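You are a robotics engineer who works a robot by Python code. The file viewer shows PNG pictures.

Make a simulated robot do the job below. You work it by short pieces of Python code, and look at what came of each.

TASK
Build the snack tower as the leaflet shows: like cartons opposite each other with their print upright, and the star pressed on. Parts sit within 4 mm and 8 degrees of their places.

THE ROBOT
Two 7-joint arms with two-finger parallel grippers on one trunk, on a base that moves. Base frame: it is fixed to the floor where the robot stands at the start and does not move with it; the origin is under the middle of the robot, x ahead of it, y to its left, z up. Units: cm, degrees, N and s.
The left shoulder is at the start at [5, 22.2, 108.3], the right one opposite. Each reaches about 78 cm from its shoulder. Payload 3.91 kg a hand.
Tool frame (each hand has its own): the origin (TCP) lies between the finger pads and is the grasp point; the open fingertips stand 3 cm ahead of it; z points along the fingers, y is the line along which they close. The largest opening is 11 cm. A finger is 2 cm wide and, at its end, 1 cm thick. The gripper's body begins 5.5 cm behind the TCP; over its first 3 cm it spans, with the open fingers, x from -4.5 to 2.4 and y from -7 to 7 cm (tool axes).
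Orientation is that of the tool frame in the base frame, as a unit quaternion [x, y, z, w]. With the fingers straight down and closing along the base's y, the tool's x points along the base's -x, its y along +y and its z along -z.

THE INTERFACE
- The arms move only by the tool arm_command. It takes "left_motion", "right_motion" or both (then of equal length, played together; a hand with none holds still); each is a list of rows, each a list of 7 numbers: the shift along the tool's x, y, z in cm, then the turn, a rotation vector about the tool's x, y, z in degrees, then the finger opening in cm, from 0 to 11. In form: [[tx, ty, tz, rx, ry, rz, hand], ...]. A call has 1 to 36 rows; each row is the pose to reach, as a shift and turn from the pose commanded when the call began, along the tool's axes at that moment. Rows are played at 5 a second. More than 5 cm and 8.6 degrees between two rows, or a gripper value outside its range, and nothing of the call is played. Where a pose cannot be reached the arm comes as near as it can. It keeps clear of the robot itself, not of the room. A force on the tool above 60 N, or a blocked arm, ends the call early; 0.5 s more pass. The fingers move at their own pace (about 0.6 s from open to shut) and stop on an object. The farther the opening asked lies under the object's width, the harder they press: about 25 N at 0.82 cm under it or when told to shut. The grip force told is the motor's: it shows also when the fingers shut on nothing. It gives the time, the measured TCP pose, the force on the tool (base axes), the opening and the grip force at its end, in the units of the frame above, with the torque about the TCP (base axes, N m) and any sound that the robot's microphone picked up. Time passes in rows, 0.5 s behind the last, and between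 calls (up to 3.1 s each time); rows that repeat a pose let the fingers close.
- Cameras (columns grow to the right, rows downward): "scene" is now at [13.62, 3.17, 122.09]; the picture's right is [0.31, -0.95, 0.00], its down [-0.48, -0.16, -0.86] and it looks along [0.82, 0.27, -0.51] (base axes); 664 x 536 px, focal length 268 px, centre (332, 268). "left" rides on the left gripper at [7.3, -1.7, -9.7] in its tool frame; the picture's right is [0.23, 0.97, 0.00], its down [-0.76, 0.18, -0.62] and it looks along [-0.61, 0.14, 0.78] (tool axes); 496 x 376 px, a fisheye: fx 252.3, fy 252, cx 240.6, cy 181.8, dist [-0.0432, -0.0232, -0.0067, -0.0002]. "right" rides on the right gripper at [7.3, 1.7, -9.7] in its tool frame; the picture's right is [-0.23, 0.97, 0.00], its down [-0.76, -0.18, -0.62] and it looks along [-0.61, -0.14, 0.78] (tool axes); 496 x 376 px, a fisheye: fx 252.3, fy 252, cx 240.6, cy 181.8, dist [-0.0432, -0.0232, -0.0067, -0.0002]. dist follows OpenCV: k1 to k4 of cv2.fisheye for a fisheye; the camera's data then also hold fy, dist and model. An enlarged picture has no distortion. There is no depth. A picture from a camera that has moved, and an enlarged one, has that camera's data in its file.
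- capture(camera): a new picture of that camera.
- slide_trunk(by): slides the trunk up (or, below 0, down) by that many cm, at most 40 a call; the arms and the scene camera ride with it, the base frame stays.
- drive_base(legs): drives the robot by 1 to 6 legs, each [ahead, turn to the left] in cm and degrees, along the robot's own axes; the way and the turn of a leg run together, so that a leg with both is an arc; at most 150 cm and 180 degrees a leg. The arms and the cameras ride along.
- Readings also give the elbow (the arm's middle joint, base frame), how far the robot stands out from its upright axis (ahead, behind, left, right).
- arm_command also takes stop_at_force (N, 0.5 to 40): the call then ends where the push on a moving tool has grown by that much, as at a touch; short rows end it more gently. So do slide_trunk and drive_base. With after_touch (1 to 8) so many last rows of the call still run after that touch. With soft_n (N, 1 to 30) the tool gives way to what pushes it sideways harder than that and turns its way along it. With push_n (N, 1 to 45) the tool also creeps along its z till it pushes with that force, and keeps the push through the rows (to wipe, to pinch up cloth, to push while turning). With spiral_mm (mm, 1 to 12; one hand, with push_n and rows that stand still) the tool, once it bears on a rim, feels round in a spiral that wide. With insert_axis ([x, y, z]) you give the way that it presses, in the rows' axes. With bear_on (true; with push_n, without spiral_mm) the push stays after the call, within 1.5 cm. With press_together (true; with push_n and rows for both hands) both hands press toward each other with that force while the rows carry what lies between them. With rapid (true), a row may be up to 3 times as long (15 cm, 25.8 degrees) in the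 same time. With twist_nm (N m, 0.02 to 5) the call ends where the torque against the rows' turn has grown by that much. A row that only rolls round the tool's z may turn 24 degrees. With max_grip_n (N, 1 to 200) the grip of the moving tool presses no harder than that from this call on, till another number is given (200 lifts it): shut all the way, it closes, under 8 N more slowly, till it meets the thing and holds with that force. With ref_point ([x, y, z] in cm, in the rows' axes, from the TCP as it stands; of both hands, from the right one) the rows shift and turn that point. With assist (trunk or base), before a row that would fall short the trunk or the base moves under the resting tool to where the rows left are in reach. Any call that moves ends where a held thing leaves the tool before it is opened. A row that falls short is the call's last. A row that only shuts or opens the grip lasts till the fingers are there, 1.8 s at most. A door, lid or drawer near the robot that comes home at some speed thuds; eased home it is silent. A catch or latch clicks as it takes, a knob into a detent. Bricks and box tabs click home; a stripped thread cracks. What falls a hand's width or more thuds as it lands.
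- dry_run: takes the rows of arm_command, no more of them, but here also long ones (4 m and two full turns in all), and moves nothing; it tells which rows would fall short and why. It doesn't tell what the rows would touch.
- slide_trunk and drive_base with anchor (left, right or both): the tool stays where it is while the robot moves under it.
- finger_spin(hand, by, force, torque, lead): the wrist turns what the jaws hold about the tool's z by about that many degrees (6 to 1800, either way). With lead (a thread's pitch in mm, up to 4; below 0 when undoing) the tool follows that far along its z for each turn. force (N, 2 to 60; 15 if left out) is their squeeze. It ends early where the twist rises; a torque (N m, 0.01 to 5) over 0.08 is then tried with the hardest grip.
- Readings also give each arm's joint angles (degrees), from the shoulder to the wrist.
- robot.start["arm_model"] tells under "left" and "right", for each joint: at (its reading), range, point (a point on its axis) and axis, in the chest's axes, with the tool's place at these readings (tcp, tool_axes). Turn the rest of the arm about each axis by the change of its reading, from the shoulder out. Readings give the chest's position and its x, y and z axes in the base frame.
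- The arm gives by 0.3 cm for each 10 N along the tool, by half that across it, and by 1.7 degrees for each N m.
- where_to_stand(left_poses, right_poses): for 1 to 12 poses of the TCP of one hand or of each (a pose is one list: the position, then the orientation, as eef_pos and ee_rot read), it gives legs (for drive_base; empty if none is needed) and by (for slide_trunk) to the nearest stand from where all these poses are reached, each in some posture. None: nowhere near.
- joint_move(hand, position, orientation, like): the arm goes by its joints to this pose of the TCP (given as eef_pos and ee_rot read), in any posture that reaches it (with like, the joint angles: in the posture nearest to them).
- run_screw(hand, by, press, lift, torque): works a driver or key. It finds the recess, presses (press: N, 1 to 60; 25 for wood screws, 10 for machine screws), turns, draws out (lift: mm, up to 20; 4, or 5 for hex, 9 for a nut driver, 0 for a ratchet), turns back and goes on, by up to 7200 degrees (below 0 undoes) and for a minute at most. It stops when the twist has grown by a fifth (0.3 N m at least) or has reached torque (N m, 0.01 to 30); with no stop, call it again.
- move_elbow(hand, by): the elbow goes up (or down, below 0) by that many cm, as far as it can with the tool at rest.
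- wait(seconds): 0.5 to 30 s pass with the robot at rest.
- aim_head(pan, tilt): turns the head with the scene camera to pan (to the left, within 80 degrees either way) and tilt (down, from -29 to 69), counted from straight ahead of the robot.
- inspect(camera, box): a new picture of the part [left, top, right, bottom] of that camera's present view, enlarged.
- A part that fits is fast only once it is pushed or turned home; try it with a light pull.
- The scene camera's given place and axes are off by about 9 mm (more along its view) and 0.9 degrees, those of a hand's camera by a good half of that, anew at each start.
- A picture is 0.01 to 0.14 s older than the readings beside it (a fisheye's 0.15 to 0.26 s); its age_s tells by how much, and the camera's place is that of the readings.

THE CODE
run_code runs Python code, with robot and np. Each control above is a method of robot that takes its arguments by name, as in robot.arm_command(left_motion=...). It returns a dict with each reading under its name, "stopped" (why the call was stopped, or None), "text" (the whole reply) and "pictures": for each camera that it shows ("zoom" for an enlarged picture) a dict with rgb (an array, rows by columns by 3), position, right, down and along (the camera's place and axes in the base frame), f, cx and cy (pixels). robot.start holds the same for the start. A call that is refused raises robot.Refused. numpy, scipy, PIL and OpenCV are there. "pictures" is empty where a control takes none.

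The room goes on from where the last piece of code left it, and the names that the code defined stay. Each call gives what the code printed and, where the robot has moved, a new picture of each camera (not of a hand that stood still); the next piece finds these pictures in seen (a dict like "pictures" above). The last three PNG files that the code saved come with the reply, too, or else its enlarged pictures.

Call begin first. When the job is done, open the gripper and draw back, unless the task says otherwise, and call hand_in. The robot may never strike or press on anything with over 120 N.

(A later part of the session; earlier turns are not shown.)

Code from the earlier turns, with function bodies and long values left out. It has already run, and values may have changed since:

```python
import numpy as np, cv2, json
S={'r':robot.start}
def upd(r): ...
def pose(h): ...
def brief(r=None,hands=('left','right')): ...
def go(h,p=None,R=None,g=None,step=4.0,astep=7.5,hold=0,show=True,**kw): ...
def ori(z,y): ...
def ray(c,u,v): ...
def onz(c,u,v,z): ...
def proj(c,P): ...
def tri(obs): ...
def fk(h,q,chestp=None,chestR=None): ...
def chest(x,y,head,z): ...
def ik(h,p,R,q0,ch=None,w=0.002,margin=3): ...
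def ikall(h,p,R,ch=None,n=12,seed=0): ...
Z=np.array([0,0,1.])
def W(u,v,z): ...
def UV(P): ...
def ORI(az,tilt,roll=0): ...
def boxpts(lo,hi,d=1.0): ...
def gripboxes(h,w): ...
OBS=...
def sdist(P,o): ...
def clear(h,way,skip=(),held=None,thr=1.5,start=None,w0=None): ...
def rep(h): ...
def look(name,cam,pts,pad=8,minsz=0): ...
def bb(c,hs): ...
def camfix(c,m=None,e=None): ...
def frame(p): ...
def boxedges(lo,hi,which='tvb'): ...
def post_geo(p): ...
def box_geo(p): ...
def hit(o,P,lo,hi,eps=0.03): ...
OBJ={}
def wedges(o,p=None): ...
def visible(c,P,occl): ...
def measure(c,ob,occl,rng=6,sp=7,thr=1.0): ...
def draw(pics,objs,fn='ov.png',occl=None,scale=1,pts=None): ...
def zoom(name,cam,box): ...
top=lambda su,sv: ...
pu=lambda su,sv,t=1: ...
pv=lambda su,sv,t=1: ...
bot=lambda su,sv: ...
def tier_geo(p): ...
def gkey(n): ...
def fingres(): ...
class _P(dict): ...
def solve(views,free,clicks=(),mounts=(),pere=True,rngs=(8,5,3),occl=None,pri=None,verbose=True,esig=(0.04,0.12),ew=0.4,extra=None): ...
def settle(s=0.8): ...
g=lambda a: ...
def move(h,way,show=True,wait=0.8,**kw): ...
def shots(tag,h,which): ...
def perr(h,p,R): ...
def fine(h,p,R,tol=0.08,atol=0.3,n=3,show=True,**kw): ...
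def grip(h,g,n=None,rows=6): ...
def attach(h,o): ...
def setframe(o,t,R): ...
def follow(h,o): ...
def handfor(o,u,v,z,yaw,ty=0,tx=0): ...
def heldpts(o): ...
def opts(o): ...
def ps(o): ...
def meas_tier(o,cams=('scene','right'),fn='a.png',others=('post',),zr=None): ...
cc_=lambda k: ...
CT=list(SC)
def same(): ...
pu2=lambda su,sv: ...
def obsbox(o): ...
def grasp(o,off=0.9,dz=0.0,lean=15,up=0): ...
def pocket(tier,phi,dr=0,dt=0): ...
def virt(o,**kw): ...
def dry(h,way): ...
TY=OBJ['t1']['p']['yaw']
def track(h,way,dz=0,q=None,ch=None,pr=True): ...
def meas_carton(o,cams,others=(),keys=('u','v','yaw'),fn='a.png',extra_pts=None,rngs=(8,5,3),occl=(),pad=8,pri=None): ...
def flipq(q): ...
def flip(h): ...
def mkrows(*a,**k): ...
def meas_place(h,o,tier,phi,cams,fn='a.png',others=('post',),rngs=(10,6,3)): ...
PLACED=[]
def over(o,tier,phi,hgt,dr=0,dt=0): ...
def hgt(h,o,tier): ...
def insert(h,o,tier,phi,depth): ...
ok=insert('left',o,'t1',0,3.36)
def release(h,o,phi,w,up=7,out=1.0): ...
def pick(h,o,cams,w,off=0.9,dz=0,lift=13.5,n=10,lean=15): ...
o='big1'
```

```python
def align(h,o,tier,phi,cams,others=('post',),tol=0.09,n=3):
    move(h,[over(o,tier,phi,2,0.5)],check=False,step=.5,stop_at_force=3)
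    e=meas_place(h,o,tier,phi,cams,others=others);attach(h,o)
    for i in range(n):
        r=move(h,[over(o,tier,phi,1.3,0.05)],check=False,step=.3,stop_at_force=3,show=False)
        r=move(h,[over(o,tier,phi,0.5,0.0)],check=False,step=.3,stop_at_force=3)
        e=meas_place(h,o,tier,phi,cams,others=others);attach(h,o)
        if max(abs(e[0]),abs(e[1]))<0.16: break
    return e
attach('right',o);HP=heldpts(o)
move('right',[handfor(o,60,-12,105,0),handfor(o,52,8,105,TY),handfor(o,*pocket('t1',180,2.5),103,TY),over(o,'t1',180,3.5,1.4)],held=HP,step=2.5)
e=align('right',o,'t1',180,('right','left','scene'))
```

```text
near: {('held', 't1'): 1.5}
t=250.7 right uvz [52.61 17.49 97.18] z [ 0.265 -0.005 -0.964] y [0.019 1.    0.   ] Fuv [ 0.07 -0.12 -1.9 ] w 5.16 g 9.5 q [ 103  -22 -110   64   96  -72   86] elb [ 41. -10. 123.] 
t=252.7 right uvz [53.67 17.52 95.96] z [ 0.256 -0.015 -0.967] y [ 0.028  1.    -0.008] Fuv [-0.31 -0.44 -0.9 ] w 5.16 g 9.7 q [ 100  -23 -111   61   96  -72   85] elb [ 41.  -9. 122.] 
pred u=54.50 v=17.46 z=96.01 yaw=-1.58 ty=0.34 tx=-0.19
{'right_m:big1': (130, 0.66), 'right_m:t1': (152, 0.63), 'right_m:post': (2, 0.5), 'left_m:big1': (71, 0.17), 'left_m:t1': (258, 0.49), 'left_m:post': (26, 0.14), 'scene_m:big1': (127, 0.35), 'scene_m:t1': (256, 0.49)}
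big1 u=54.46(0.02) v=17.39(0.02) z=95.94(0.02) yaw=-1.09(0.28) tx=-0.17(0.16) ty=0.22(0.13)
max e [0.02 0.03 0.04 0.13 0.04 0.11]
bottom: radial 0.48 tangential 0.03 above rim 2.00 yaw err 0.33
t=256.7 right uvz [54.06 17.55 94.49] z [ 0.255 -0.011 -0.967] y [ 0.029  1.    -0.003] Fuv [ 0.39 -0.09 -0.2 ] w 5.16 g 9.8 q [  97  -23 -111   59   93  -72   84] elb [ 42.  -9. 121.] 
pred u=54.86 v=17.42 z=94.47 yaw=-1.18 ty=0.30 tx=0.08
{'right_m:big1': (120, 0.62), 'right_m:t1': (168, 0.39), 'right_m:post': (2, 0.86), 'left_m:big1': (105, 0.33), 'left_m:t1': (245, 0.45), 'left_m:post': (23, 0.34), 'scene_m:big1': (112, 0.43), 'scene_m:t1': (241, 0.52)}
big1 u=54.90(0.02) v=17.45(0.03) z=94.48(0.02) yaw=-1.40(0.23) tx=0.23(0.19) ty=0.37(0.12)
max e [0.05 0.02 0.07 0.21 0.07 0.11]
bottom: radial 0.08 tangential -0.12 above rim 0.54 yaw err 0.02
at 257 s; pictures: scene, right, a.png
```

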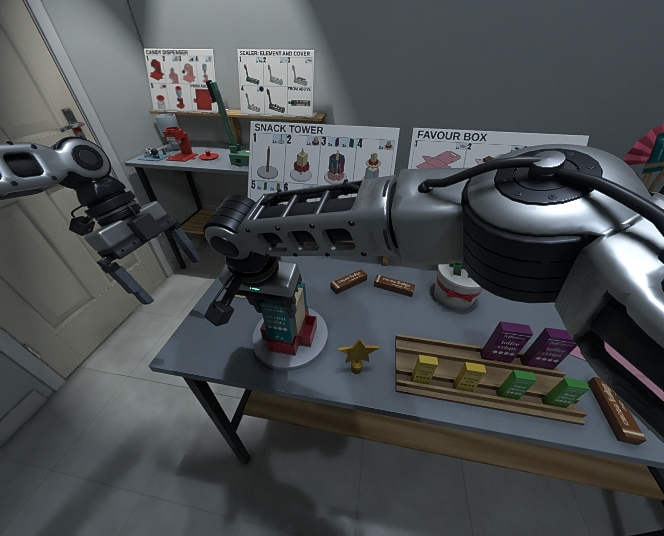

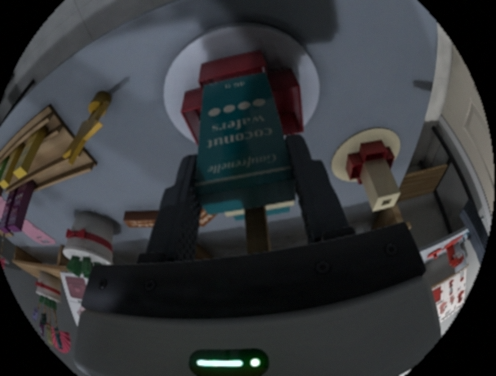

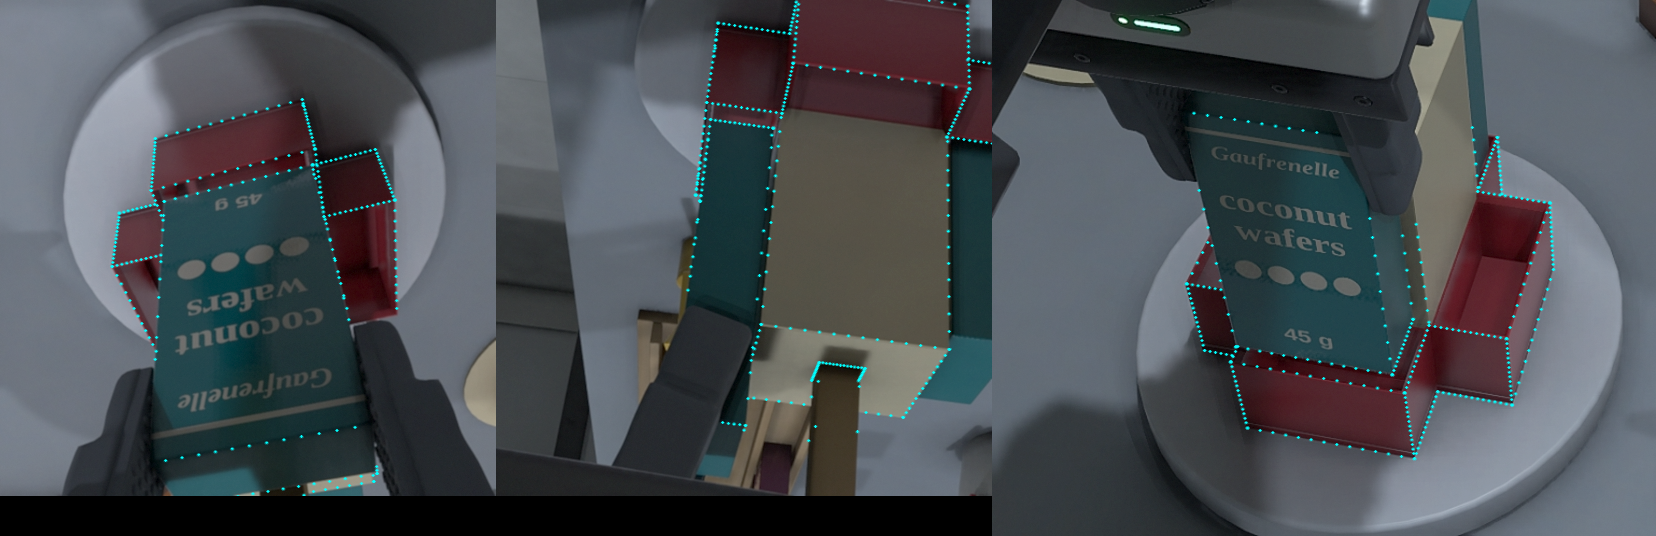

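```python
def insert(h,o,tier,phi,depth):
    attach(h,o)
    r=move(h,[over(o,tier,phi,0.3),over(o,tier,phi,-1.0)],check=False,step=.12,stop_at_force=2.5)
    print('height over rim',round(hgt(h,o,tier),2))
    if r['stopped']: return False
    r=move(h,[over(o,tier,phi,-depth-0.5)],check=False,step=.15,stop_at_force=2.5)
    z=hgt(h,o,tier);print('height over rim',round(z,2))
    return z<-depth+0.25
ok=insert('right',o,'t1',180,3.36);print(ok)
e=meas_place('right',o,'t1',180,('right','left','scene'))
```

```text
t=260.8 right uvz [54.04 17.51 92.99] z [ 0.261 -0.01  -0.965] y [ 0.029  1.    -0.002] Fuv [ 0.23 -0.77 -0.6 ] w 5.16 g 10.1 q [  94  -22 -109   59   89  -72   85] elb [ 42. -10. 119.] 
height over rim -0.95
t=264.8 right uvz [54.04 17.46 90.73] z [ 0.264 -0.014 -0.964] y [ 0.034  0.999 -0.006] Fuv [-0.68  0.16  0.  ] w 5.16 g 9.7 q [  92  -23 -111   58   87  -71   85] elb [ 42.  -9. 117.] stopped in row 18 (right hand): the force on the tool changed by as much as was asked; the commanded pose now lies on the row's line, as far along as the tool got stopped in row 18 (right hand): the force on the tool changed by as much as was asked; the commanded pose now lies on the row's line, as far along as the tool got
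t=265.6 right uvz [54.03 17.46 90.73] z [ 0.264 -0.014 -0.964] y [ 0.034  0.999 -0.006] Fuv [ 0.1  -0.43  1.  ] w 5.16 g 9.6 q [  92  -23 -111   58   87  -71   85] elb [ 42.  -9. 118.] 
height over rim -3.21
True
pred u=54.87 v=17.36 z=90.73 yaw=-1.64 ty=-0.20 tx=0.09
{'right_m:big1': (83, 0.53), 'right_m:t1': (167, 0.53), 'left_m:big1': (59, 0.24), 'left_m:t1': (217, 0.21), 'left_m:post': (6, 1.18), 'scene_m:big1': (27, 1.22), 'scene_m:t1': (204, 0.51)}
big1 u=55.00(0.02) v=17.35(0.03) z=90.58(0.03) yaw=-2.89(0.44) tx=0.03(0.34) ty=-0.10(0.25)
max e [0.05 0.03 0.02 0.1  0.15 0.04]
bottom: radial -0.11 tangential 0.01 above rim -3.36 yaw err -1.47
at 266 s; pictures: scene, right, a.png
```

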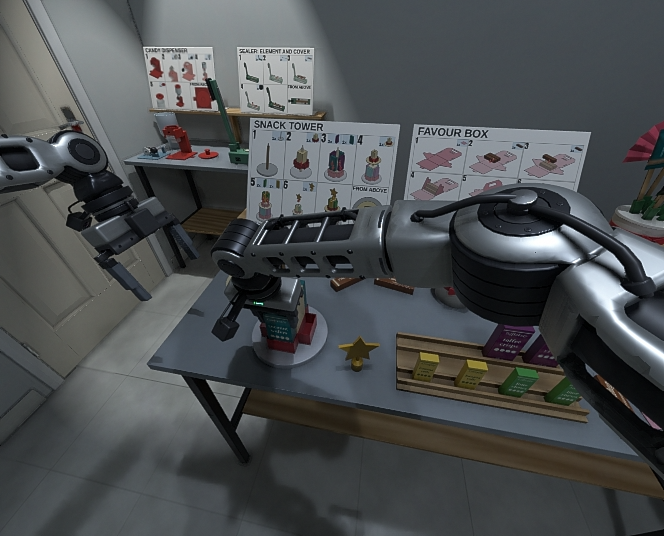

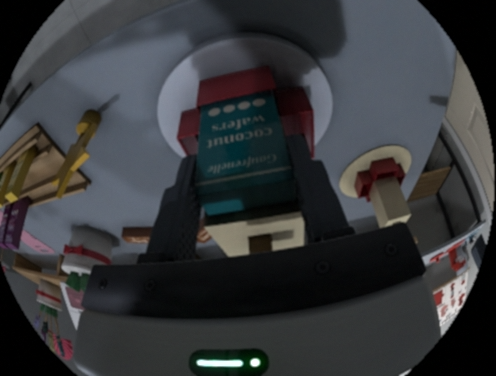

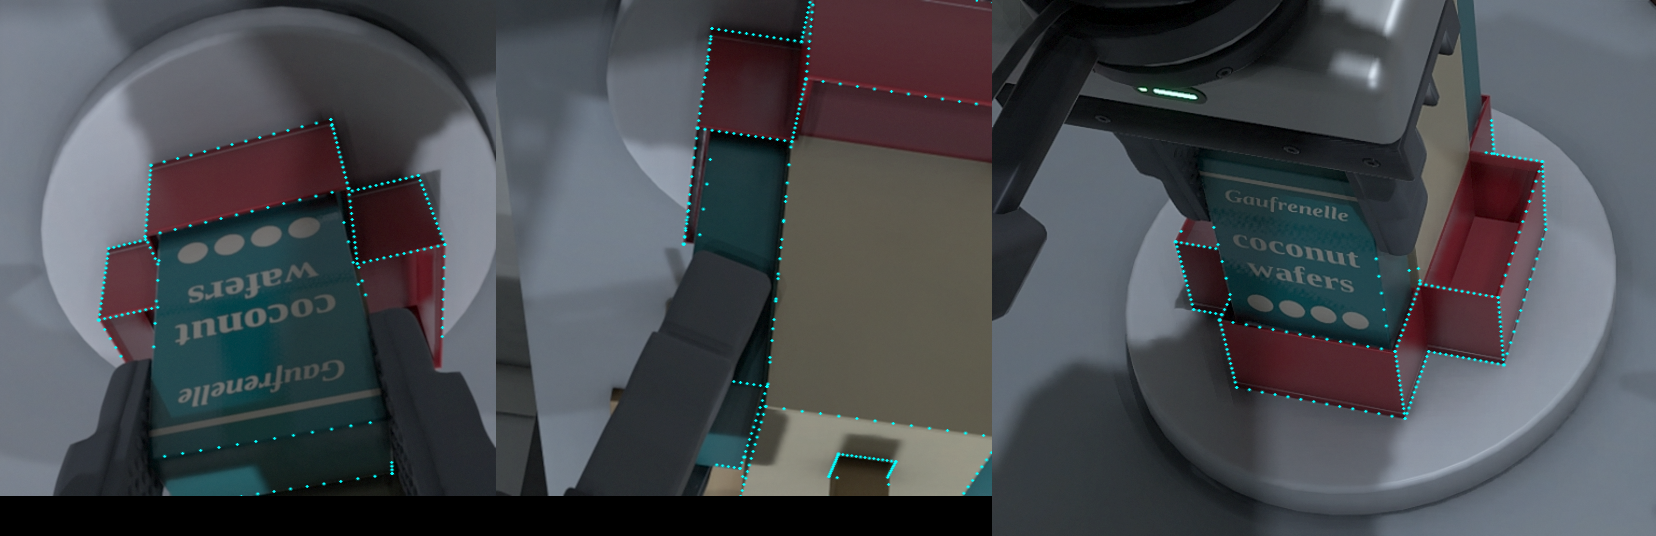

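```python
release('right',o,180,6.6)
o='big2'
move('right',[(W(51,10,102),ORI(0,15)),(W(57,-15,102),ORI(0,15)),grasp(o,up=10)])
pick('right',o,('right','scene'),6.6,lift=3)
HP=heldpts(o)
def shift(h,o,u,v,ztop,w):
    move(h,[handfor(o,u,v,ztop+3,-0.4)],held=heldpts(o),step=2,skip=('rack',))
    move(h,[handfor(o,u,v,ztop+1.8,-0.4)],check=False,step=.4,stop_at_force=2.5)
    r=move(h,[handfor(o,u,v,ztop-.4,-0.4)],check=False,step=.2,stop_at_force=2.5)
    follow(h,o);print(ps(o));assert abs(OBJ[o]['p']['z']-ztop)<.3
    OBJ[o]['p'].update(z=ztop,tx=0,ty=0,which='tv')
    grip(h,w,rows=4);p,R=pose(h);move(h,[(p+8*Z,R)],check=False,step=1.2,stop_at_force=3);obsbox(o)
shift('right',o,60.63,-11.1,89.53,6.6)
```

```text
t=267.3 right uvz [54.03 17.46 90.73] z [ 0.264 -0.014 -0.964] y [ 0.034  0.999 -0.006] Fuv [-0.65 -0.16  0.7 ] w 6.54 g 0.0 q [  92  -23 -111   58   87  -71   85] elb [ 42.  -9. 118.] 
t=271.4 right uvz [52.98 17.37 97.66] z [ 0.264 -0.014 -0.964] y [ 0.034  0.999 -0.006] Fuv [-1.03  0.44 -0.8 ] w 6.54 g 0.0 q [  99  -21 -104   63   90  -78   86] elb [ 42. -10. 121.] 
t=275.5 right uvz [ 59.71 -27.08  99.55] z [ 0.257 -0.004 -0.966] y [ 0.005  1.    -0.003] Fuv [ 0.74 -0.79 -0.3 ] w 6.54 g 0.2 q [ 107   54 -111  101   87  -71   47] elb [ 33. -45. 122.] 
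t=277.0 right uvz [ 59.57 -27.04  94.66] z [ 0.257 -0.004 -0.966] y [ 0.005  1.    -0.003] Fuv [-0.52 -0.49  0.2 ] w 6.54 g 0.0 q [ 101   54 -112  101   82  -66   49] elb [ 34. -45. 120.] 
{'right_m:big2': (167, 0.44), 'scene_m:big2': (170, 0.4)}
big2 u=60.51(0.05) v=-27.09(0.05) yaw=0.53(0.22)
max e [0.01 0.06 0.04 0.12 0.05 0.1 ]
  near: {('f+', 'big2'): 0.84, ('f-', 'big2'): 0.84, ('f-', 'big3'): 0.91}
  near: {('f+', 'big2'): 0.71, ('f-', 'big2'): 0.66, ('f-', 'big3'): 0.8, ('fb+', 'big2'): 1.21, ('fb-', 'big2'): 1.21, ('fb-', 'big3'): 0.93}
t=281.8 right uvz [ 59.82 -27.11  89.52] z [ 0.265  0.003 -0.964] y [-0.012  1.     0.   ] Fuv [-0.16  0.65  0.6 ] w 6.54 g 0.0 q [  96   52 -116   99   78  -58   50] elb [ 34. -45. 118.] 
grasp err [ 0.21 -0.02  0.  ]
t=283.0 right uvz [ 59.82 -27.11  89.52] z [ 0.265  0.003 -0.964] y [-0.012  1.     0.   ] Fuv [ 0.33 -0.79  0.  ] w 5.78 g 0.1 q [  96   52 -116   99   78  -58   50] elb [ 34. -45. 118.] 
t=285.3 right uvz [ 59.82 -27.12  89.52] z [ 0.266  0.003 -0.964] y [-0.01  1.    0.  ] Fuv [-0.34  0.28  0.3 ] w 5.17 g 9.6 q [  96   52 -116   99   78  -58   50] elb [ 34. -45. 118.] 
t=288.2 right uvz [ 59.82 -27.08  92.46] z [ 0.264  0.003 -0.965] y [-0.01   1.     0.001] Fuv [0.02 0.51 0.6 ] w 5.17 g 9.5 q [  99   54 -114  100   81  -62   49] elb [ 34. -45. 119.] 
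u=60.51 v=-27.07 z=92.46 yaw=0.54 ty=0.11 tx=0.01
t=291.1 right uvz [ 59.92 -11.03  92.59] z [ 0.265 -0.003 -0.964] y [ 0.005  1.    -0.002] Fuv [-0.94  0.83 -0.7 ] w 5.17 g 9.2 q [  96   29 -110   96   78  -67   71] elb [ 42. -35. 120.] 
t=293.0 right uvz [ 59.96 -11.19  91.19] z [ 0.265 -0.003 -0.964] y [ 0.005  1.    -0.002] Fuv [-0.12 -0.07 -1.4 ] w 5.17 g 9.8 q [  94   29 -110   96   76  -66   71] elb [ 42. -35. 119.] 
t=295.7 right uvz [ 59.95 -11.    89.46] z [ 0.265 -0.001 -0.964] y [0.004 1.    0.   ] Fuv [ 0.05 -0.22 -0.8 ] w 5.17 g 9.8 q [  92   28 -111   94   74  -64   72] elb [ 42. -35. 118.] stopped in row 11 (right hand): the force on the tool changed by as much as was asked; the commanded pose now lies on the row's line, as far along as the tool got stopped in row 11 (right hand): the force on the tool changed by as much as was asked; the commanded pose now lies on the row's line, as far along as the tool got
t=296.5 right uvz [ 59.95 -11.    89.46] z [ 0.265 -0.001 -0.964] y [0.004 1.    0.   ] Fuv [ 0.33 -0.79  0.1 ] w 5.17 g 9.7 q [  92   28 -111   94   74  -64   72] elb [ 42. -35. 118.] 
u=60.64 v=-11.00 z=89.46 yaw=-0.28 ty=0.02 tx=-0.00
t=298.2 right uvz [ 59.95 -11.    89.46] z [ 0.265 -0.001 -0.964] y [0.004 1.    0.   ] Fuv [-0.02 -0.1  -0.2 ] w 6.55 g 0.1 q [  92   28 -111   94   74  -64   72] elb [ 42. -35. 118.] 
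t=302.7 right uvz [ 59.9  -11.1   97.45] z [ 0.265 -0.001 -0.964] y [0.006 1.    0.001] Fuv [-0.04  0.73 -0.3 ] w 6.55 g 0.1 q [ 100   30 -106   98   83  -72   69] elb [ 41. -36. 122.]
at 303 s; pictures: scene, right, pre.png
```

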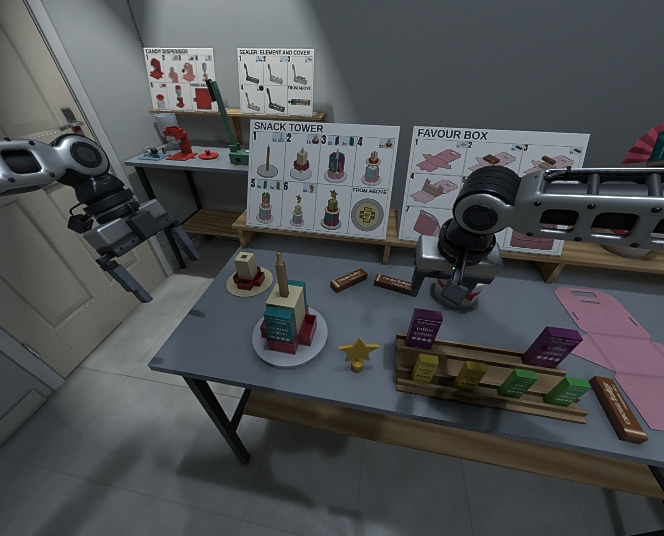

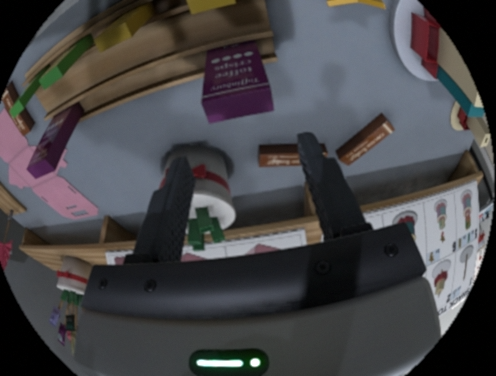

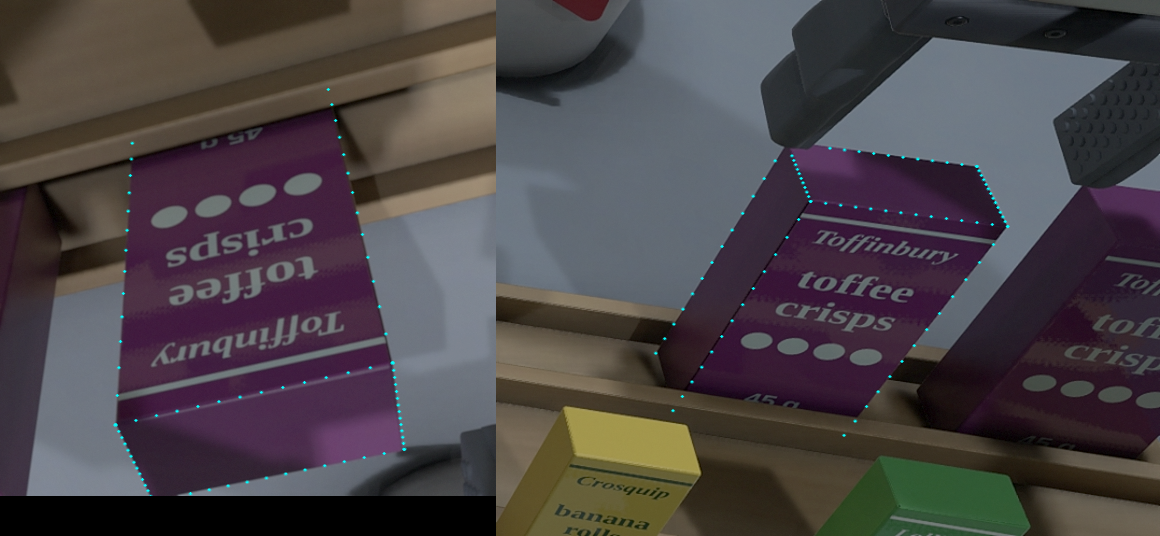

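```python
o='big3'
move('right',[grasp(o,up=9)])
pick('right',o,('right','scene'),6.6,lift=15)
meas_carton(o,('right','scene'),keys=('u','v','z','yaw','tx','ty'),rngs=(12,8,4,3))
attach('right',o);HP=heldpts(o)
move('right',[handfor(o,60,-15,105,45),handfor(o,60,5,105,90+TY),handfor(o,*pocket('t1',-90,2.5),103,90+TY),over(o,'t1',-90,3.5,1.4)],held=HP,step=2.5)
e=align('right',o,'t1',-90,('right','scene'))
```

```text
t=305.2 right uvz [ 59.31 -35.05  98.47] z [ 0.265 -0.004 -0.964] y [ 0.011  1.    -0.001] Fuv [-0.5 -0.4  0.7] w 6.55 g 0.1 q [ 103   65 -108   98   86  -70   35] elb [ 29. -48. 120.] 
t=306.8 right uvz [ 59.55 -34.73  94.74] z [ 0.254  0.001 -0.967] y [0.    1.    0.001] Fuv [ 0.43  0.1  -0.4 ] w 6.55 g 0.1 q [  98   63 -109   96   84  -66   35] elb [ 30. -48. 119.] 
{'right_m:big3': (151, 0.5), 'scene_m:big3': (180, 0.52)}
big3 u=60.54(0.05) v=-35.02(0.05) yaw=0.26(0.20)
max e [0.01 0.01 0.   0.02 0.05 0.1 ]
  near: {('f+', 'big3'): 0.84, ('f-', 'big3'): 0.84}
  near: {('f+', 'big3'): 0.63, ('f-', 'big3'): 0.71, ('fb+', 'big3'): 1.21, ('fb-', 'big3'): 1.21}
t=311.3 right uvz [ 59.61 -34.93  89.55] z [ 0.264  0.005 -0.965] y [-0.01   1.     0.003] Fuv [-0.37  0.19  0.9 ] w 6.55 g 0.0 q [  92   62 -112   94   80  -58   36] elb [ 31. -48. 118.] 
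grasp err [-0.03  0.09  0.03]
t=312.6 right uvz [ 59.61 -34.94  89.55] z [ 0.264  0.005 -0.965] y [-0.01   1.     0.003] Fuv [0.55 0.59 0.4 ] w 5.75 g 0.1 q [  92   62 -112   94   80  -58   36] elb [ 31. -48. 118.] 
t=314.9 right uvz [ 59.61 -34.94  89.56] z [ 0.264  0.005 -0.965] y [-0.01   1.     0.003] Fuv [-0.11  0.85  0.8 ] w 5.19 g 9.6 q [  92   62 -112   94   80  -58   36] elb [ 31. -48. 118.] 
t=319.1 right uvz [ 59.41 -35.12 104.39] z [ 0.264  0.005 -0.965] y [-0.01   1.     0.003] Fuv [-0.39  0.09  0.2 ] w 5.19 g 9.9 q [ 109   64 -104   96   90  -79   31] elb [ 29. -48. 121.] 
u=60.34 v=-35.12 z=104.35 yaw=0.26 ty=0.00 tx=0.00
{'right_m:big3': (152, 0.14), 'scene_m:big3': (193, 0.29)}
big3 u=60.46(0.05) v=-35.07(0.05) z=104.38(0.05) yaw=0.35(0.17) tx=-0.05(0.16) ty=-0.09(0.14)
max e [0.03 0.01 0.01 0.06 0.11 0.02]
  near: {('held', 't1'): 1.48}
t=324.6 right uvz [59.26 10.76 97.52] z [ 0.007  0.266 -0.964] y [-1.     0.029  0.   ] Fuv [ 0.42 -0.4  -0.7 ] w 5.19 g 9.4 q [ 93  -3 -97  61 103 -71 -27] elb [ 45. -19. 118.] 
t=326.6 right uvz [58.85 11.66 95.97] z [ 0.003  0.257 -0.966] y [-1.     0.018  0.001] Fuv [-0.83  0.4  -1.2 ] w 5.19 g 9.4 q [ 91  -4 -98  60 102 -70 -27] elb [ 44. -18. 117.] 
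pred u=58.83 v=12.71 z=95.95 yaw=88.74 ty=0.32 tx=-0.12
{'right_m:big3': (72, 0.24), 'right_m:t1': (125, 0.35), 'right_m:post': (3, 1.03), 'scene_m:big3': (56, 0.75), 'scene_m:t1': (255, 0.6), 'scene_m:post': (71, 0.9)}
big3 u=58.87(0.05) v=12.71(0.04) z=95.68(0.04) yaw=87.97(0.47) tx=-0.30(0.37) ty=0.07(0.27)
max e [0.01 0.02 0.01 0.12 0.04 0.02]
bottom: radial 0.45 tangential 0.01 above rim 1.74 yaw err -0.61
t=330.1 right uvz [58.99 12.02 94.71] z [-0.011  0.257 -0.966] y [-1.     0.002  0.012] Fuv [ 0.78 -0.18 -1.4 ] w 5.19 g 10.0 q [ 89  -6 -98  57 101 -70 -29] elb [ 44. -17. 116.] 
pred u=58.98 v=13.07 z=94.42 yaw=88.86 ty=0.09 tx=0.33
{'right_m:big3': (117, 0.43), 'right_m:t1': (138, 0.37), 'scene_m:big3': (105, 0.37), 'scene_m:t1': (265, 0.67), 'scene_m:post': (60, 0.91)}
big3 u=58.95(0.04) v=12.81(0.03) z=94.69(0.03) yaw=89.48(0.25) tx=0.18(0.25) ty=0.40(0.15)
max e [0.02 0.   0.03 0.01 0.05 0.06]
bottom: radial 0.41 tangential -0.00 above rim 0.75 yaw err 0.91
t=333.6 right uvz [59.08 12.5  94.55] z [-0.004  0.263 -0.965] y [-1.     0.021  0.01 ] Fuv [ 0.77  0.23 -0.1 ] w 5.19 g 9.7 q [ 89  -6 -98  56 101 -70 -28] elb [ 44. -17. 116.] 
pred u=59.05 v=13.29 z=94.53 yaw=88.40 ty=0.03 tx=0.04
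{'right_m:big3': (133, 0.21), 'right_m:t1': (142, 0.46), 'right_m:post': (1, 0.32), 'scene_m:big3': (97, 0.27), 'scene_m:t1': (252, 0.56), 'scene_m:post': (55, 1.08)}
big3 u=59.20(0.03) v=13.20(0.02) z=94.53(0.03) yaw=88.65(0.25) tx=0.52(0.18) ty=0.11(0.15)
max e [0.   0.04 0.03 0.09 0.04 0.01]
bottom: radial -0.04 tangential 0.18 above rim 0.59 yaw err 0.07
t=337.3 right uvz [58.7  12.31 94.42] z [ 0.005  0.265 -0.964] y [-1.     0.021  0.001] Fuv [-0.13 -0.58 -1.2 ] w 5.19 g 9.8 q [ 89  -6 -98  58 100 -69 -27] elb [ 44. -17. 116.] 
pred u=58.83 v=13.00 z=94.40 yaw=88.67 ty=-0.01 tx=0.02
{'right_m:big3': (135, 0.31), 'right_m:t1': (145, 0.55), 'right_m:post': (2, 0.34), 'scene_m:big3': (95, 0.32), 'scene_m:t1': (258, 0.61), 'scene_m:post': (54, 0.88)}
big3 u=58.87(0.03) v=13.14(0.03) z=94.45(0.03) yaw=88.51(0.25) tx=0.04(0.18) ty=-0.14(0.14)
max e [0.01 0.07 0.07 0.24 0.06 0.02]
bottom: radial -0.02 tangential -0.06 above rim 0.51 yaw err -0.07
at 337 s; pictures: scene, right, pre.png, a.png
```

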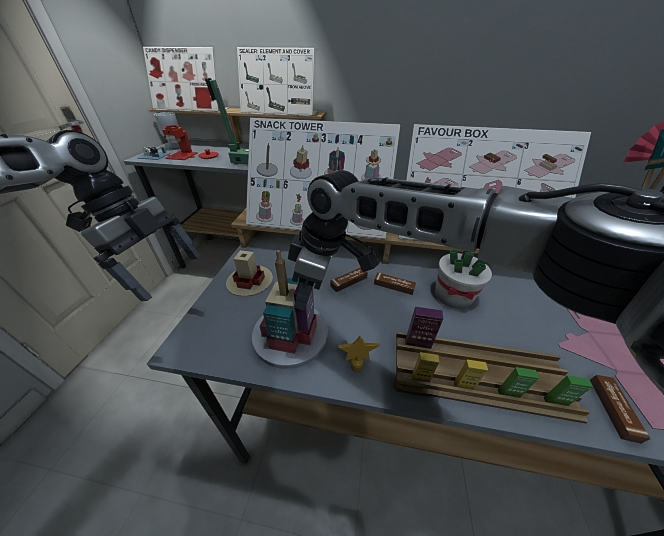

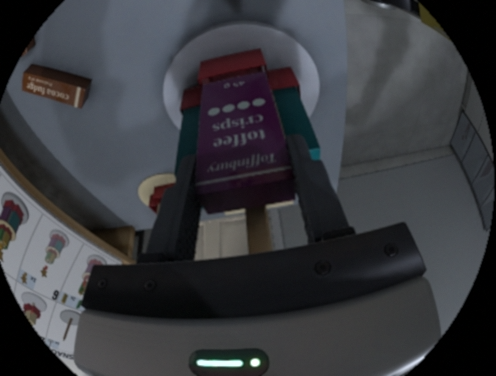

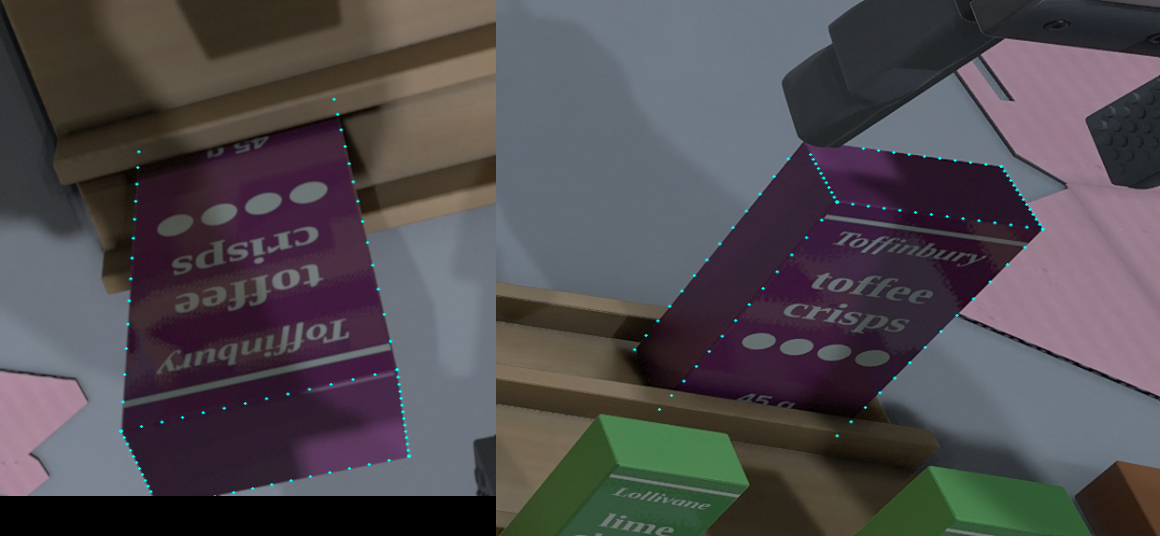

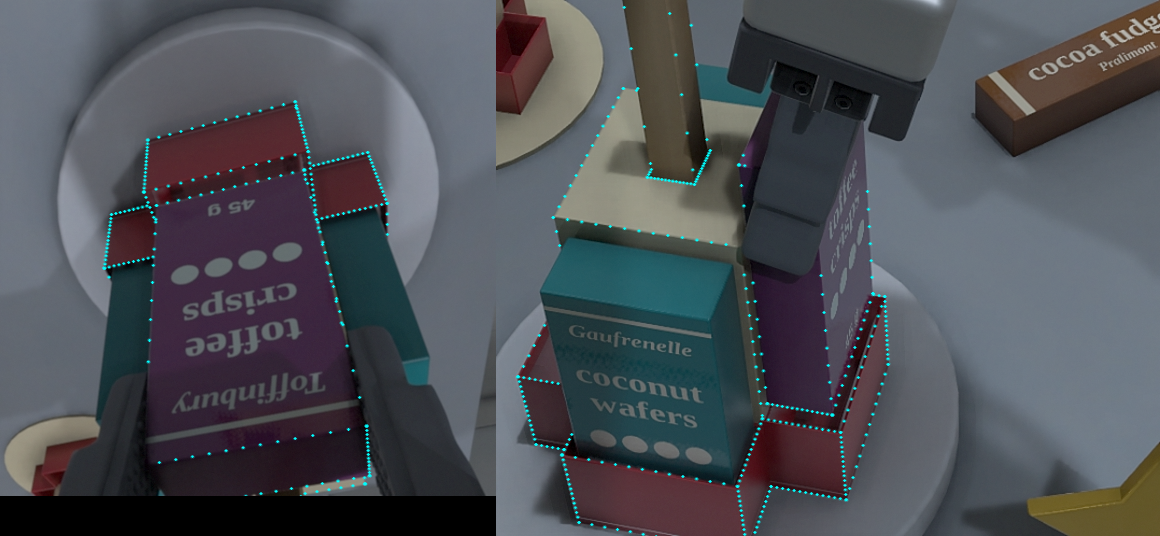

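```python
ok=insert('right',o,'t1',-90,3.36);print(ok)
e=meas_place('right',o,'t1',-90,('right','scene'))
```

```text
t=341.1 right uvz [58.69 12.37 92.94] z [ 0.005  0.265 -0.964] y [-1.     0.021  0.001] Fuv [-0.09  0.94 -0.8 ] w 5.19 g 10.4 q [ 87  -6 -98  58  99 -68 -27] elb [ 44. -17. 115.] 
height over rim -0.97
t=345.1 right uvz [58.81 12.17 90.68] z [ 0.004  0.262 -0.965] y [-1.     0.021  0.001] Fuv [ 0.56 -0.23  0.3 ] w 5.19 g 9.8 q [  84   -7 -100   56   98  -66  -28] elb [ 44. -17. 114.] stopped in row 18 (right hand): the force on the tool changed by as much as was asked; the commanded pose now lies on the row's line, as far along as the tool got stopped in row 18 (right hand): the force on the tool changed by as much as was asked; the commanded pose now lies on the row's line, as far along as the tool got
t=345.9 right uvz [58.87 12.34 90.65] z [ 0.004  0.262 -0.965] y [-1.     0.021  0.001] Fuv [-0.94 -0.09 -0.3 ] w 5.19 g 10.0 q [  84   -7 -100   56   98  -66  -28] elb [ 44. -17. 114.] 
height over rim -3.26
True
pred u=59.03 v=13.17 z=90.68 yaw=88.51 ty=0.02 tx=0.06
{'right_m:big3': (84, 0.26), 'right_m:t1': (156, 0.4), 'scene_m:big3': (32, 0.4), 'scene_m:t1': (280, 0.45), 'scene_m:post': (38, 1.13)}
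big3 u=58.93(0.04) v=13.12(0.04) z=90.65(0.04) yaw=88.51(0.53) tx=-0.22(0.39) ty=-0.24(0.39)
max e [0.04 0.01 0.02 0.05 0.12 0.1 ]
bottom: radial -0.02 tangential 0.05 above rim -3.29 yaw err -0.06
at 346 s; pictures: scene, right, a.png
```

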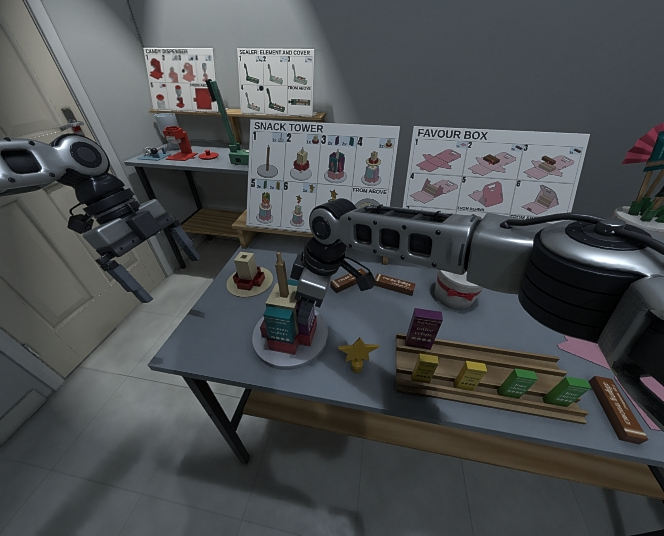

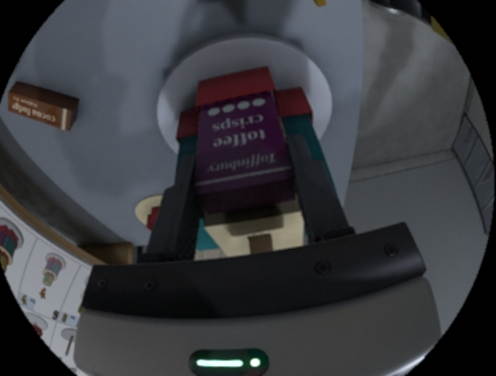

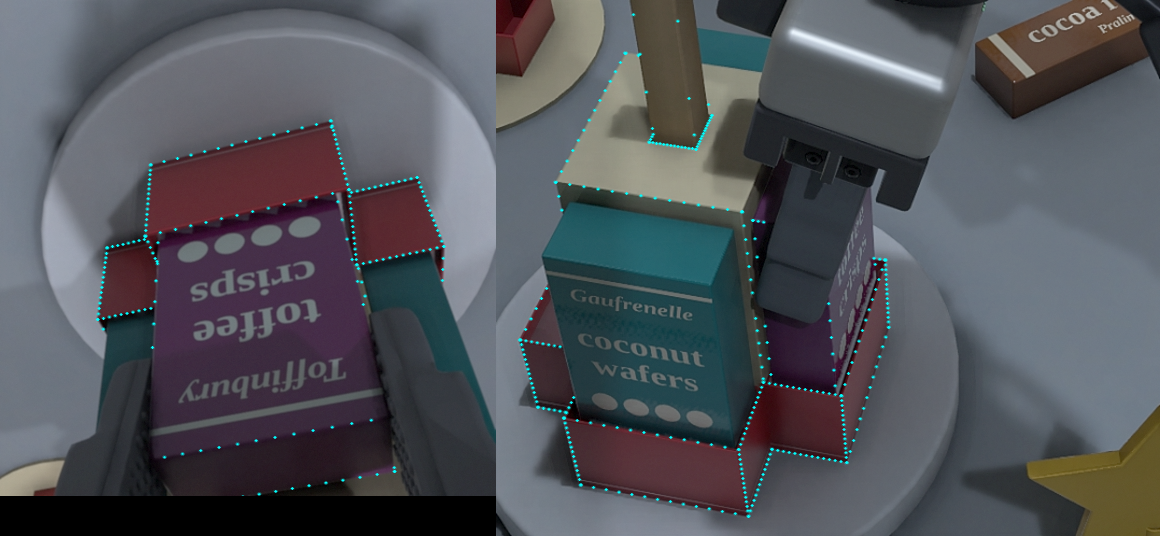

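```python
release('right',o,-90,6.6)
move('right',[(W(57,0,103),ORI(80,15),11),(W(53,-38,102),ORI(55,25),11)])
o='big2'
move('left',[(W(54,33,110),ORI(-60,20),6.6),(W(56,17,111),ORI(-20,15),6.6),(*grasp(o,up=21),6.6)])
pick('left',o,('left','scene'),6.6,lift=15)
meas_carton(o,('left','right','scene'),keys=('u','v','z','yaw','tx','ty'),rngs=(12,8,4,3))
attach('left',o);HP=heldpts(o)
```

```text
t=347.7 right uvz [58.88 12.34 90.65] z [ 0.004  0.262 -0.965] y [-1.     0.021  0.001] Fuv [0.13 0.58 0.2 ] w 6.58 g 0.0 q [  84   -7 -100   56   98  -66  -28] elb [ 44. -17. 114.] 
t=351.8 right uvz [58.75 11.3  97.67] z [ 0.004  0.262 -0.965] y [-1.     0.021  0.001] Fuv [-1.43  0.02 -0.7 ] w 6.58 g 0.0 q [ 91  -3 -95  61 100 -72 -26] elb [ 45. -19. 118.] 
t=355.8 right uvz [ 53.28 -37.97 101.93] z [ 0.243  0.345 -0.906] y [-0.822  0.57  -0.003] Fuv [0.33 0.54 0.3 ] w 10.96 g 0.0 q [ 96  83 -93 100 107 -72 -40] elb [ 21. -52. 118.] 
t=361.0 left uvz [ 59.57 -11.21 110.76] z [ 0.257 -0.002 -0.966] y [ 0.009  1.    -0.   ] Fuv [-0.31  0.89  0.4 ] w 6.59 g 0.0 q [ 121  -14 -115   58  119  -76   64] elb [ 40.  13. 131.] 
t=363.4 left uvz [ 59.91 -11.    94.46] z [ 0.258  0.001 -0.966] y [-0.004  1.     0.   ] Fuv [-0.33 -0.54 -0.1 ] w 6.59 g 0.0 q [ 101  -13 -118   62  100  -64   74] elb [ 43.  14. 122.] 
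{'left_m:big2': (188, 0.24), 'scene_m:big2': (155, 0.41)}
big2 u=60.80(0.05) v=-11.16(0.05) yaw=-0.85(0.24)
max e [0.01 0.06 0.04 0.09 0.04 0.07]
  near: {('f+', 'big2'): 0.84, ('f-', 'big2'): 0.84}
  near: {('f+', 'big2'): 0.71, ('f-', 'big2'): 0.65, ('fb+', 'big2'): 1.21, ('fb-', 'big2'): 1.21}
t=367.8 left uvz [ 59.9  -11.14  89.51] z [ 0.257 -0.004 -0.966] y [0.017 1.    0.001] Fuv [ 0.49 -0.11  0.4 ] w 6.59 g 0.1 q [  94  -14 -119   59   94  -62   74] elb [ 43.  13. 119.] 
grasp err [ 0.    0.01 -0.02]
t=369.1 left uvz [ 59.88 -11.13  89.51] z [ 0.257 -0.007 -0.966] y [ 0.015  1.    -0.003] Fuv [0.55 0.18 0.4 ] w 6.06 g 0.1 q [  94  -14 -119   59   94  -62   74] elb [ 44.  13. 118.] 
t=371.4 left uvz [ 59.88 -11.13  89.51] z [ 0.257 -0.007 -0.966] y [ 0.015  1.    -0.003] Fuv [ 0.05 -0.22 -0.3 ] w 5.17 g 9.2 q [  94  -14 -119   59   94  -62   74] elb [ 44.  13. 118.] 
t=375.7 left uvz [ 59.81 -11.26 104.51] z [ 0.257 -0.007 -0.966] y [ 0.015  1.    -0.003] Fuv [-0.11 -0.49 -0.7 ] w 5.17 g 10.0 q [ 109  -10 -107   62  102  -76   70] elb [ 43.  15. 126.] 
u=60.72 v=-11.28 z=104.53 yaw=-0.85 ty=0.00 tx=-0.00
{'left_m:big2': (187, 0.35), 'right_m:big2': (103, 0.39), 'scene_m:big2': (181, 0.19)}
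big2 u=60.49(0.04) v=-11.30(0.04) z=104.57(0.04) yaw=-1.06(0.19) tx=-0.05(0.14) ty=-0.07(0.12)
max e [0.03 0.01 0.01 0.06 0.16 0.08]
at 376 s; pictures: scene, right, left, pre.png, a.png
```

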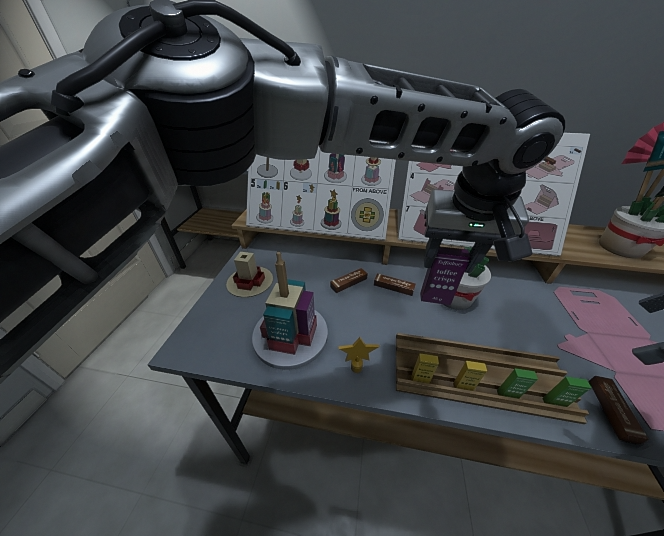

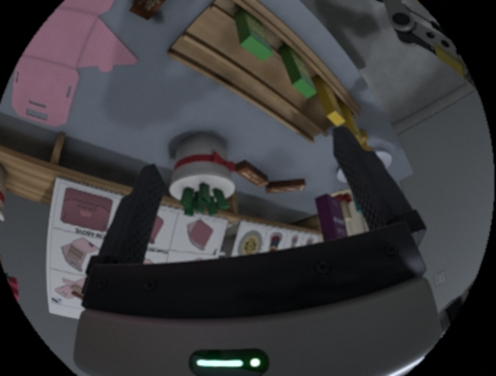

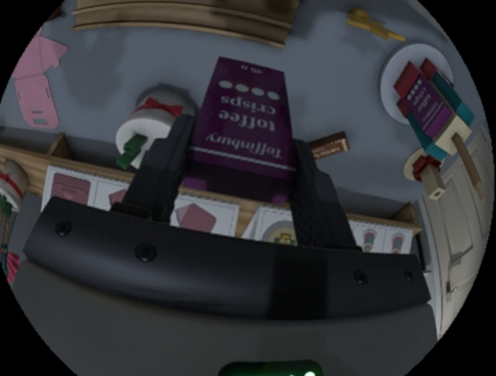

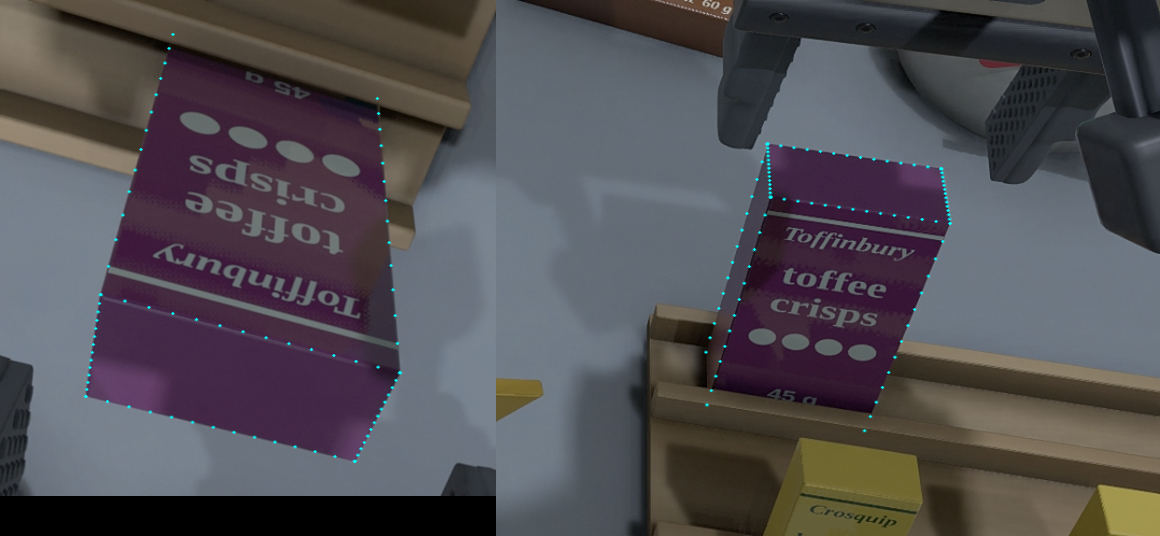

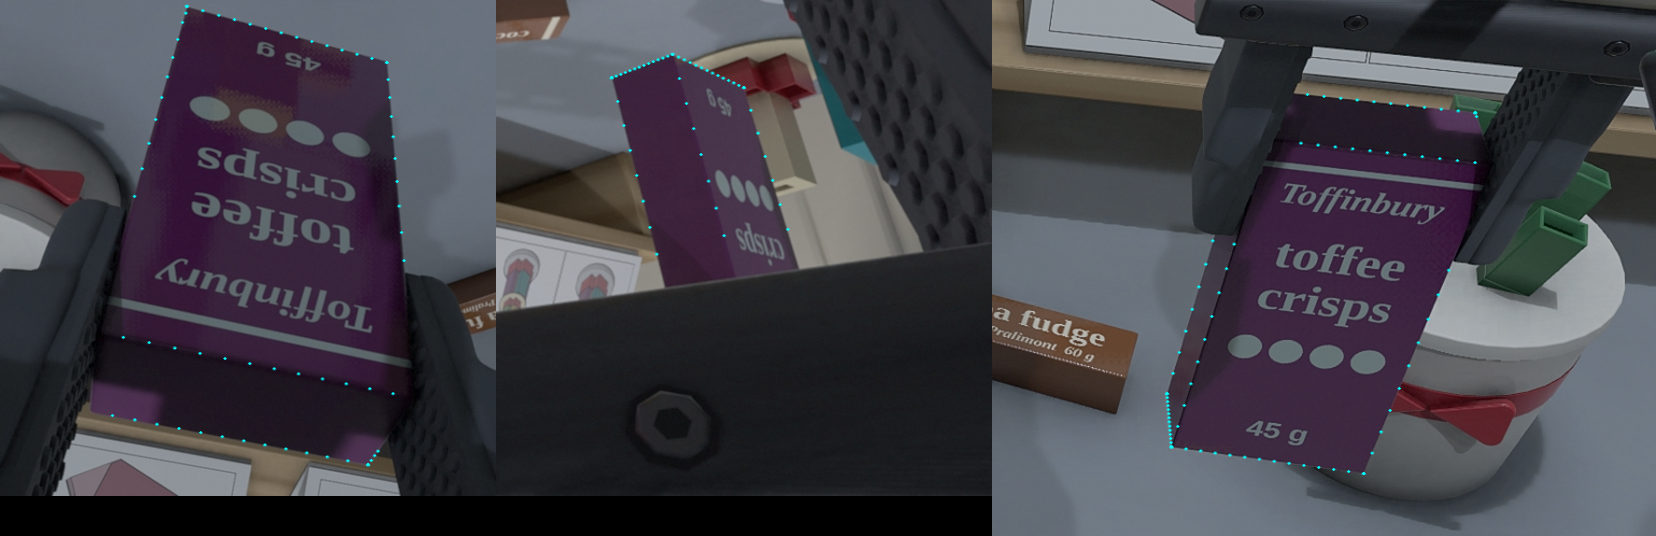

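```python
move('left',[handfor(o,52,2,105,0),handfor(o,49,17,105,-10),handfor(o,53,28,105,-70),handfor(o,*pocket('t1',90,4),104,-90+TY)],held=HP,step=3)
move('left',[handfor(o,*pocket('t1',90,2.5),102,-90+TY),over(o,'t1',90,3.5,1.4)],held=HP,step=2)
move('right',[(W(47,-10,103),ORI(30,15)),(W(44,18,99),ORI(22,10))])
e=align('left',o,'t1',90,('left','right'))
```

```text
t=381.6 left uvz [ 59.16  26.1  104.07] z [-0.003 -0.255 -0.967] y [ 1.    -0.024  0.004] Fuv [ 0.17 -0.14 -0.9 ] w 5.17 g 9.6 q [ 111   52 -112   87  116  -78  -61] elb [ 34.  44. 124.] 
t=383.9 left uvz [59.34 23.54 97.37] z [-0.011 -0.255 -0.967] y [ 1.    -0.023 -0.005] Fuv [-0.1   0.43 -1.  ] w 5.17 g 9.6 q [ 105   49 -115   88  114  -69  -59] elb [ 35.  43. 122.] 
t=388.4 right uvz [43.96 18.17 99.22] z [ 0.159  0.068 -0.985] y [-0.372  0.928  0.004] Fuv [ 0.55  0.18 -0.7 ] w 10.96 g 0.0 q [ 98 -17 -96  82  89 -81  77] elb [ 43. -12. 121.] 
t=390.3 left uvz [59.28 22.54 95.91] z [-0.008 -0.258 -0.966] y [ 1.    -0.023 -0.002] Fuv [ 0.16  0.27 -0.5 ] w 5.17 g 10.3 q [ 102   48 -115   88  112  -67  -58] elb [ 36.  43. 121.] 
pred u=59.23 v=21.87 z=95.97 yaw=-91.50 ty=-0.11 tx=0.01
{'left_m:big2': (145, 0.41), 'left_m:t1': (133, 0.38), 'left_m:post': (11, 0.43), 'right_m:big2': (82, 0.18), 'right_m:t1': (215, 0.38), 'right_m:post': (38, 1.31)}
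big2 u=59.26(0.03) v=21.88(0.02) z=95.83(0.03) yaw=-91.08(0.27) tx=0.28(0.24) ty=0.11(0.14)
max e [0.05 0.02 0.   0.03 0.13 0.05]
bottom: radial 0.51 tangential -0.17 above rim 1.89 yaw err 0.35
t=394.0 left uvz [59.18 21.97 94.64] z [-0.019 -0.258 -0.966] y [ 0.999 -0.034 -0.011] Fuv [-0.55  0.74  0.1 ] w 5.17 g 10.0 q [ 101   47 -115   88  112  -66  -58] elb [ 37.  43. 121.] 
pred u=59.15 v=21.30 z=94.56 yaw=-91.72 ty=0.09 tx=-0.22
{'left_m:big2': (147, 0.48), 'left_m:t1': (164, 0.51), 'left_m:post': (9, 0.19), 'right_m:big2': (65, 0.45), 'right_m:t1': (209, 0.46), 'right_m:post': (37, 1.89)}
big2 u=59.13(0.03) v=21.30(0.02) z=94.67(0.02) yaw=-91.07(0.35) tx=0.01(0.23) ty=0.10(0.15)
max e [0.04 0.03 0.06 0.09 0.13 0.08]
bottom: radial -0.07 tangential -0.00 above rim 0.73 yaw err 0.35
at 394 s; pictures: scene, right, left, a.png
```

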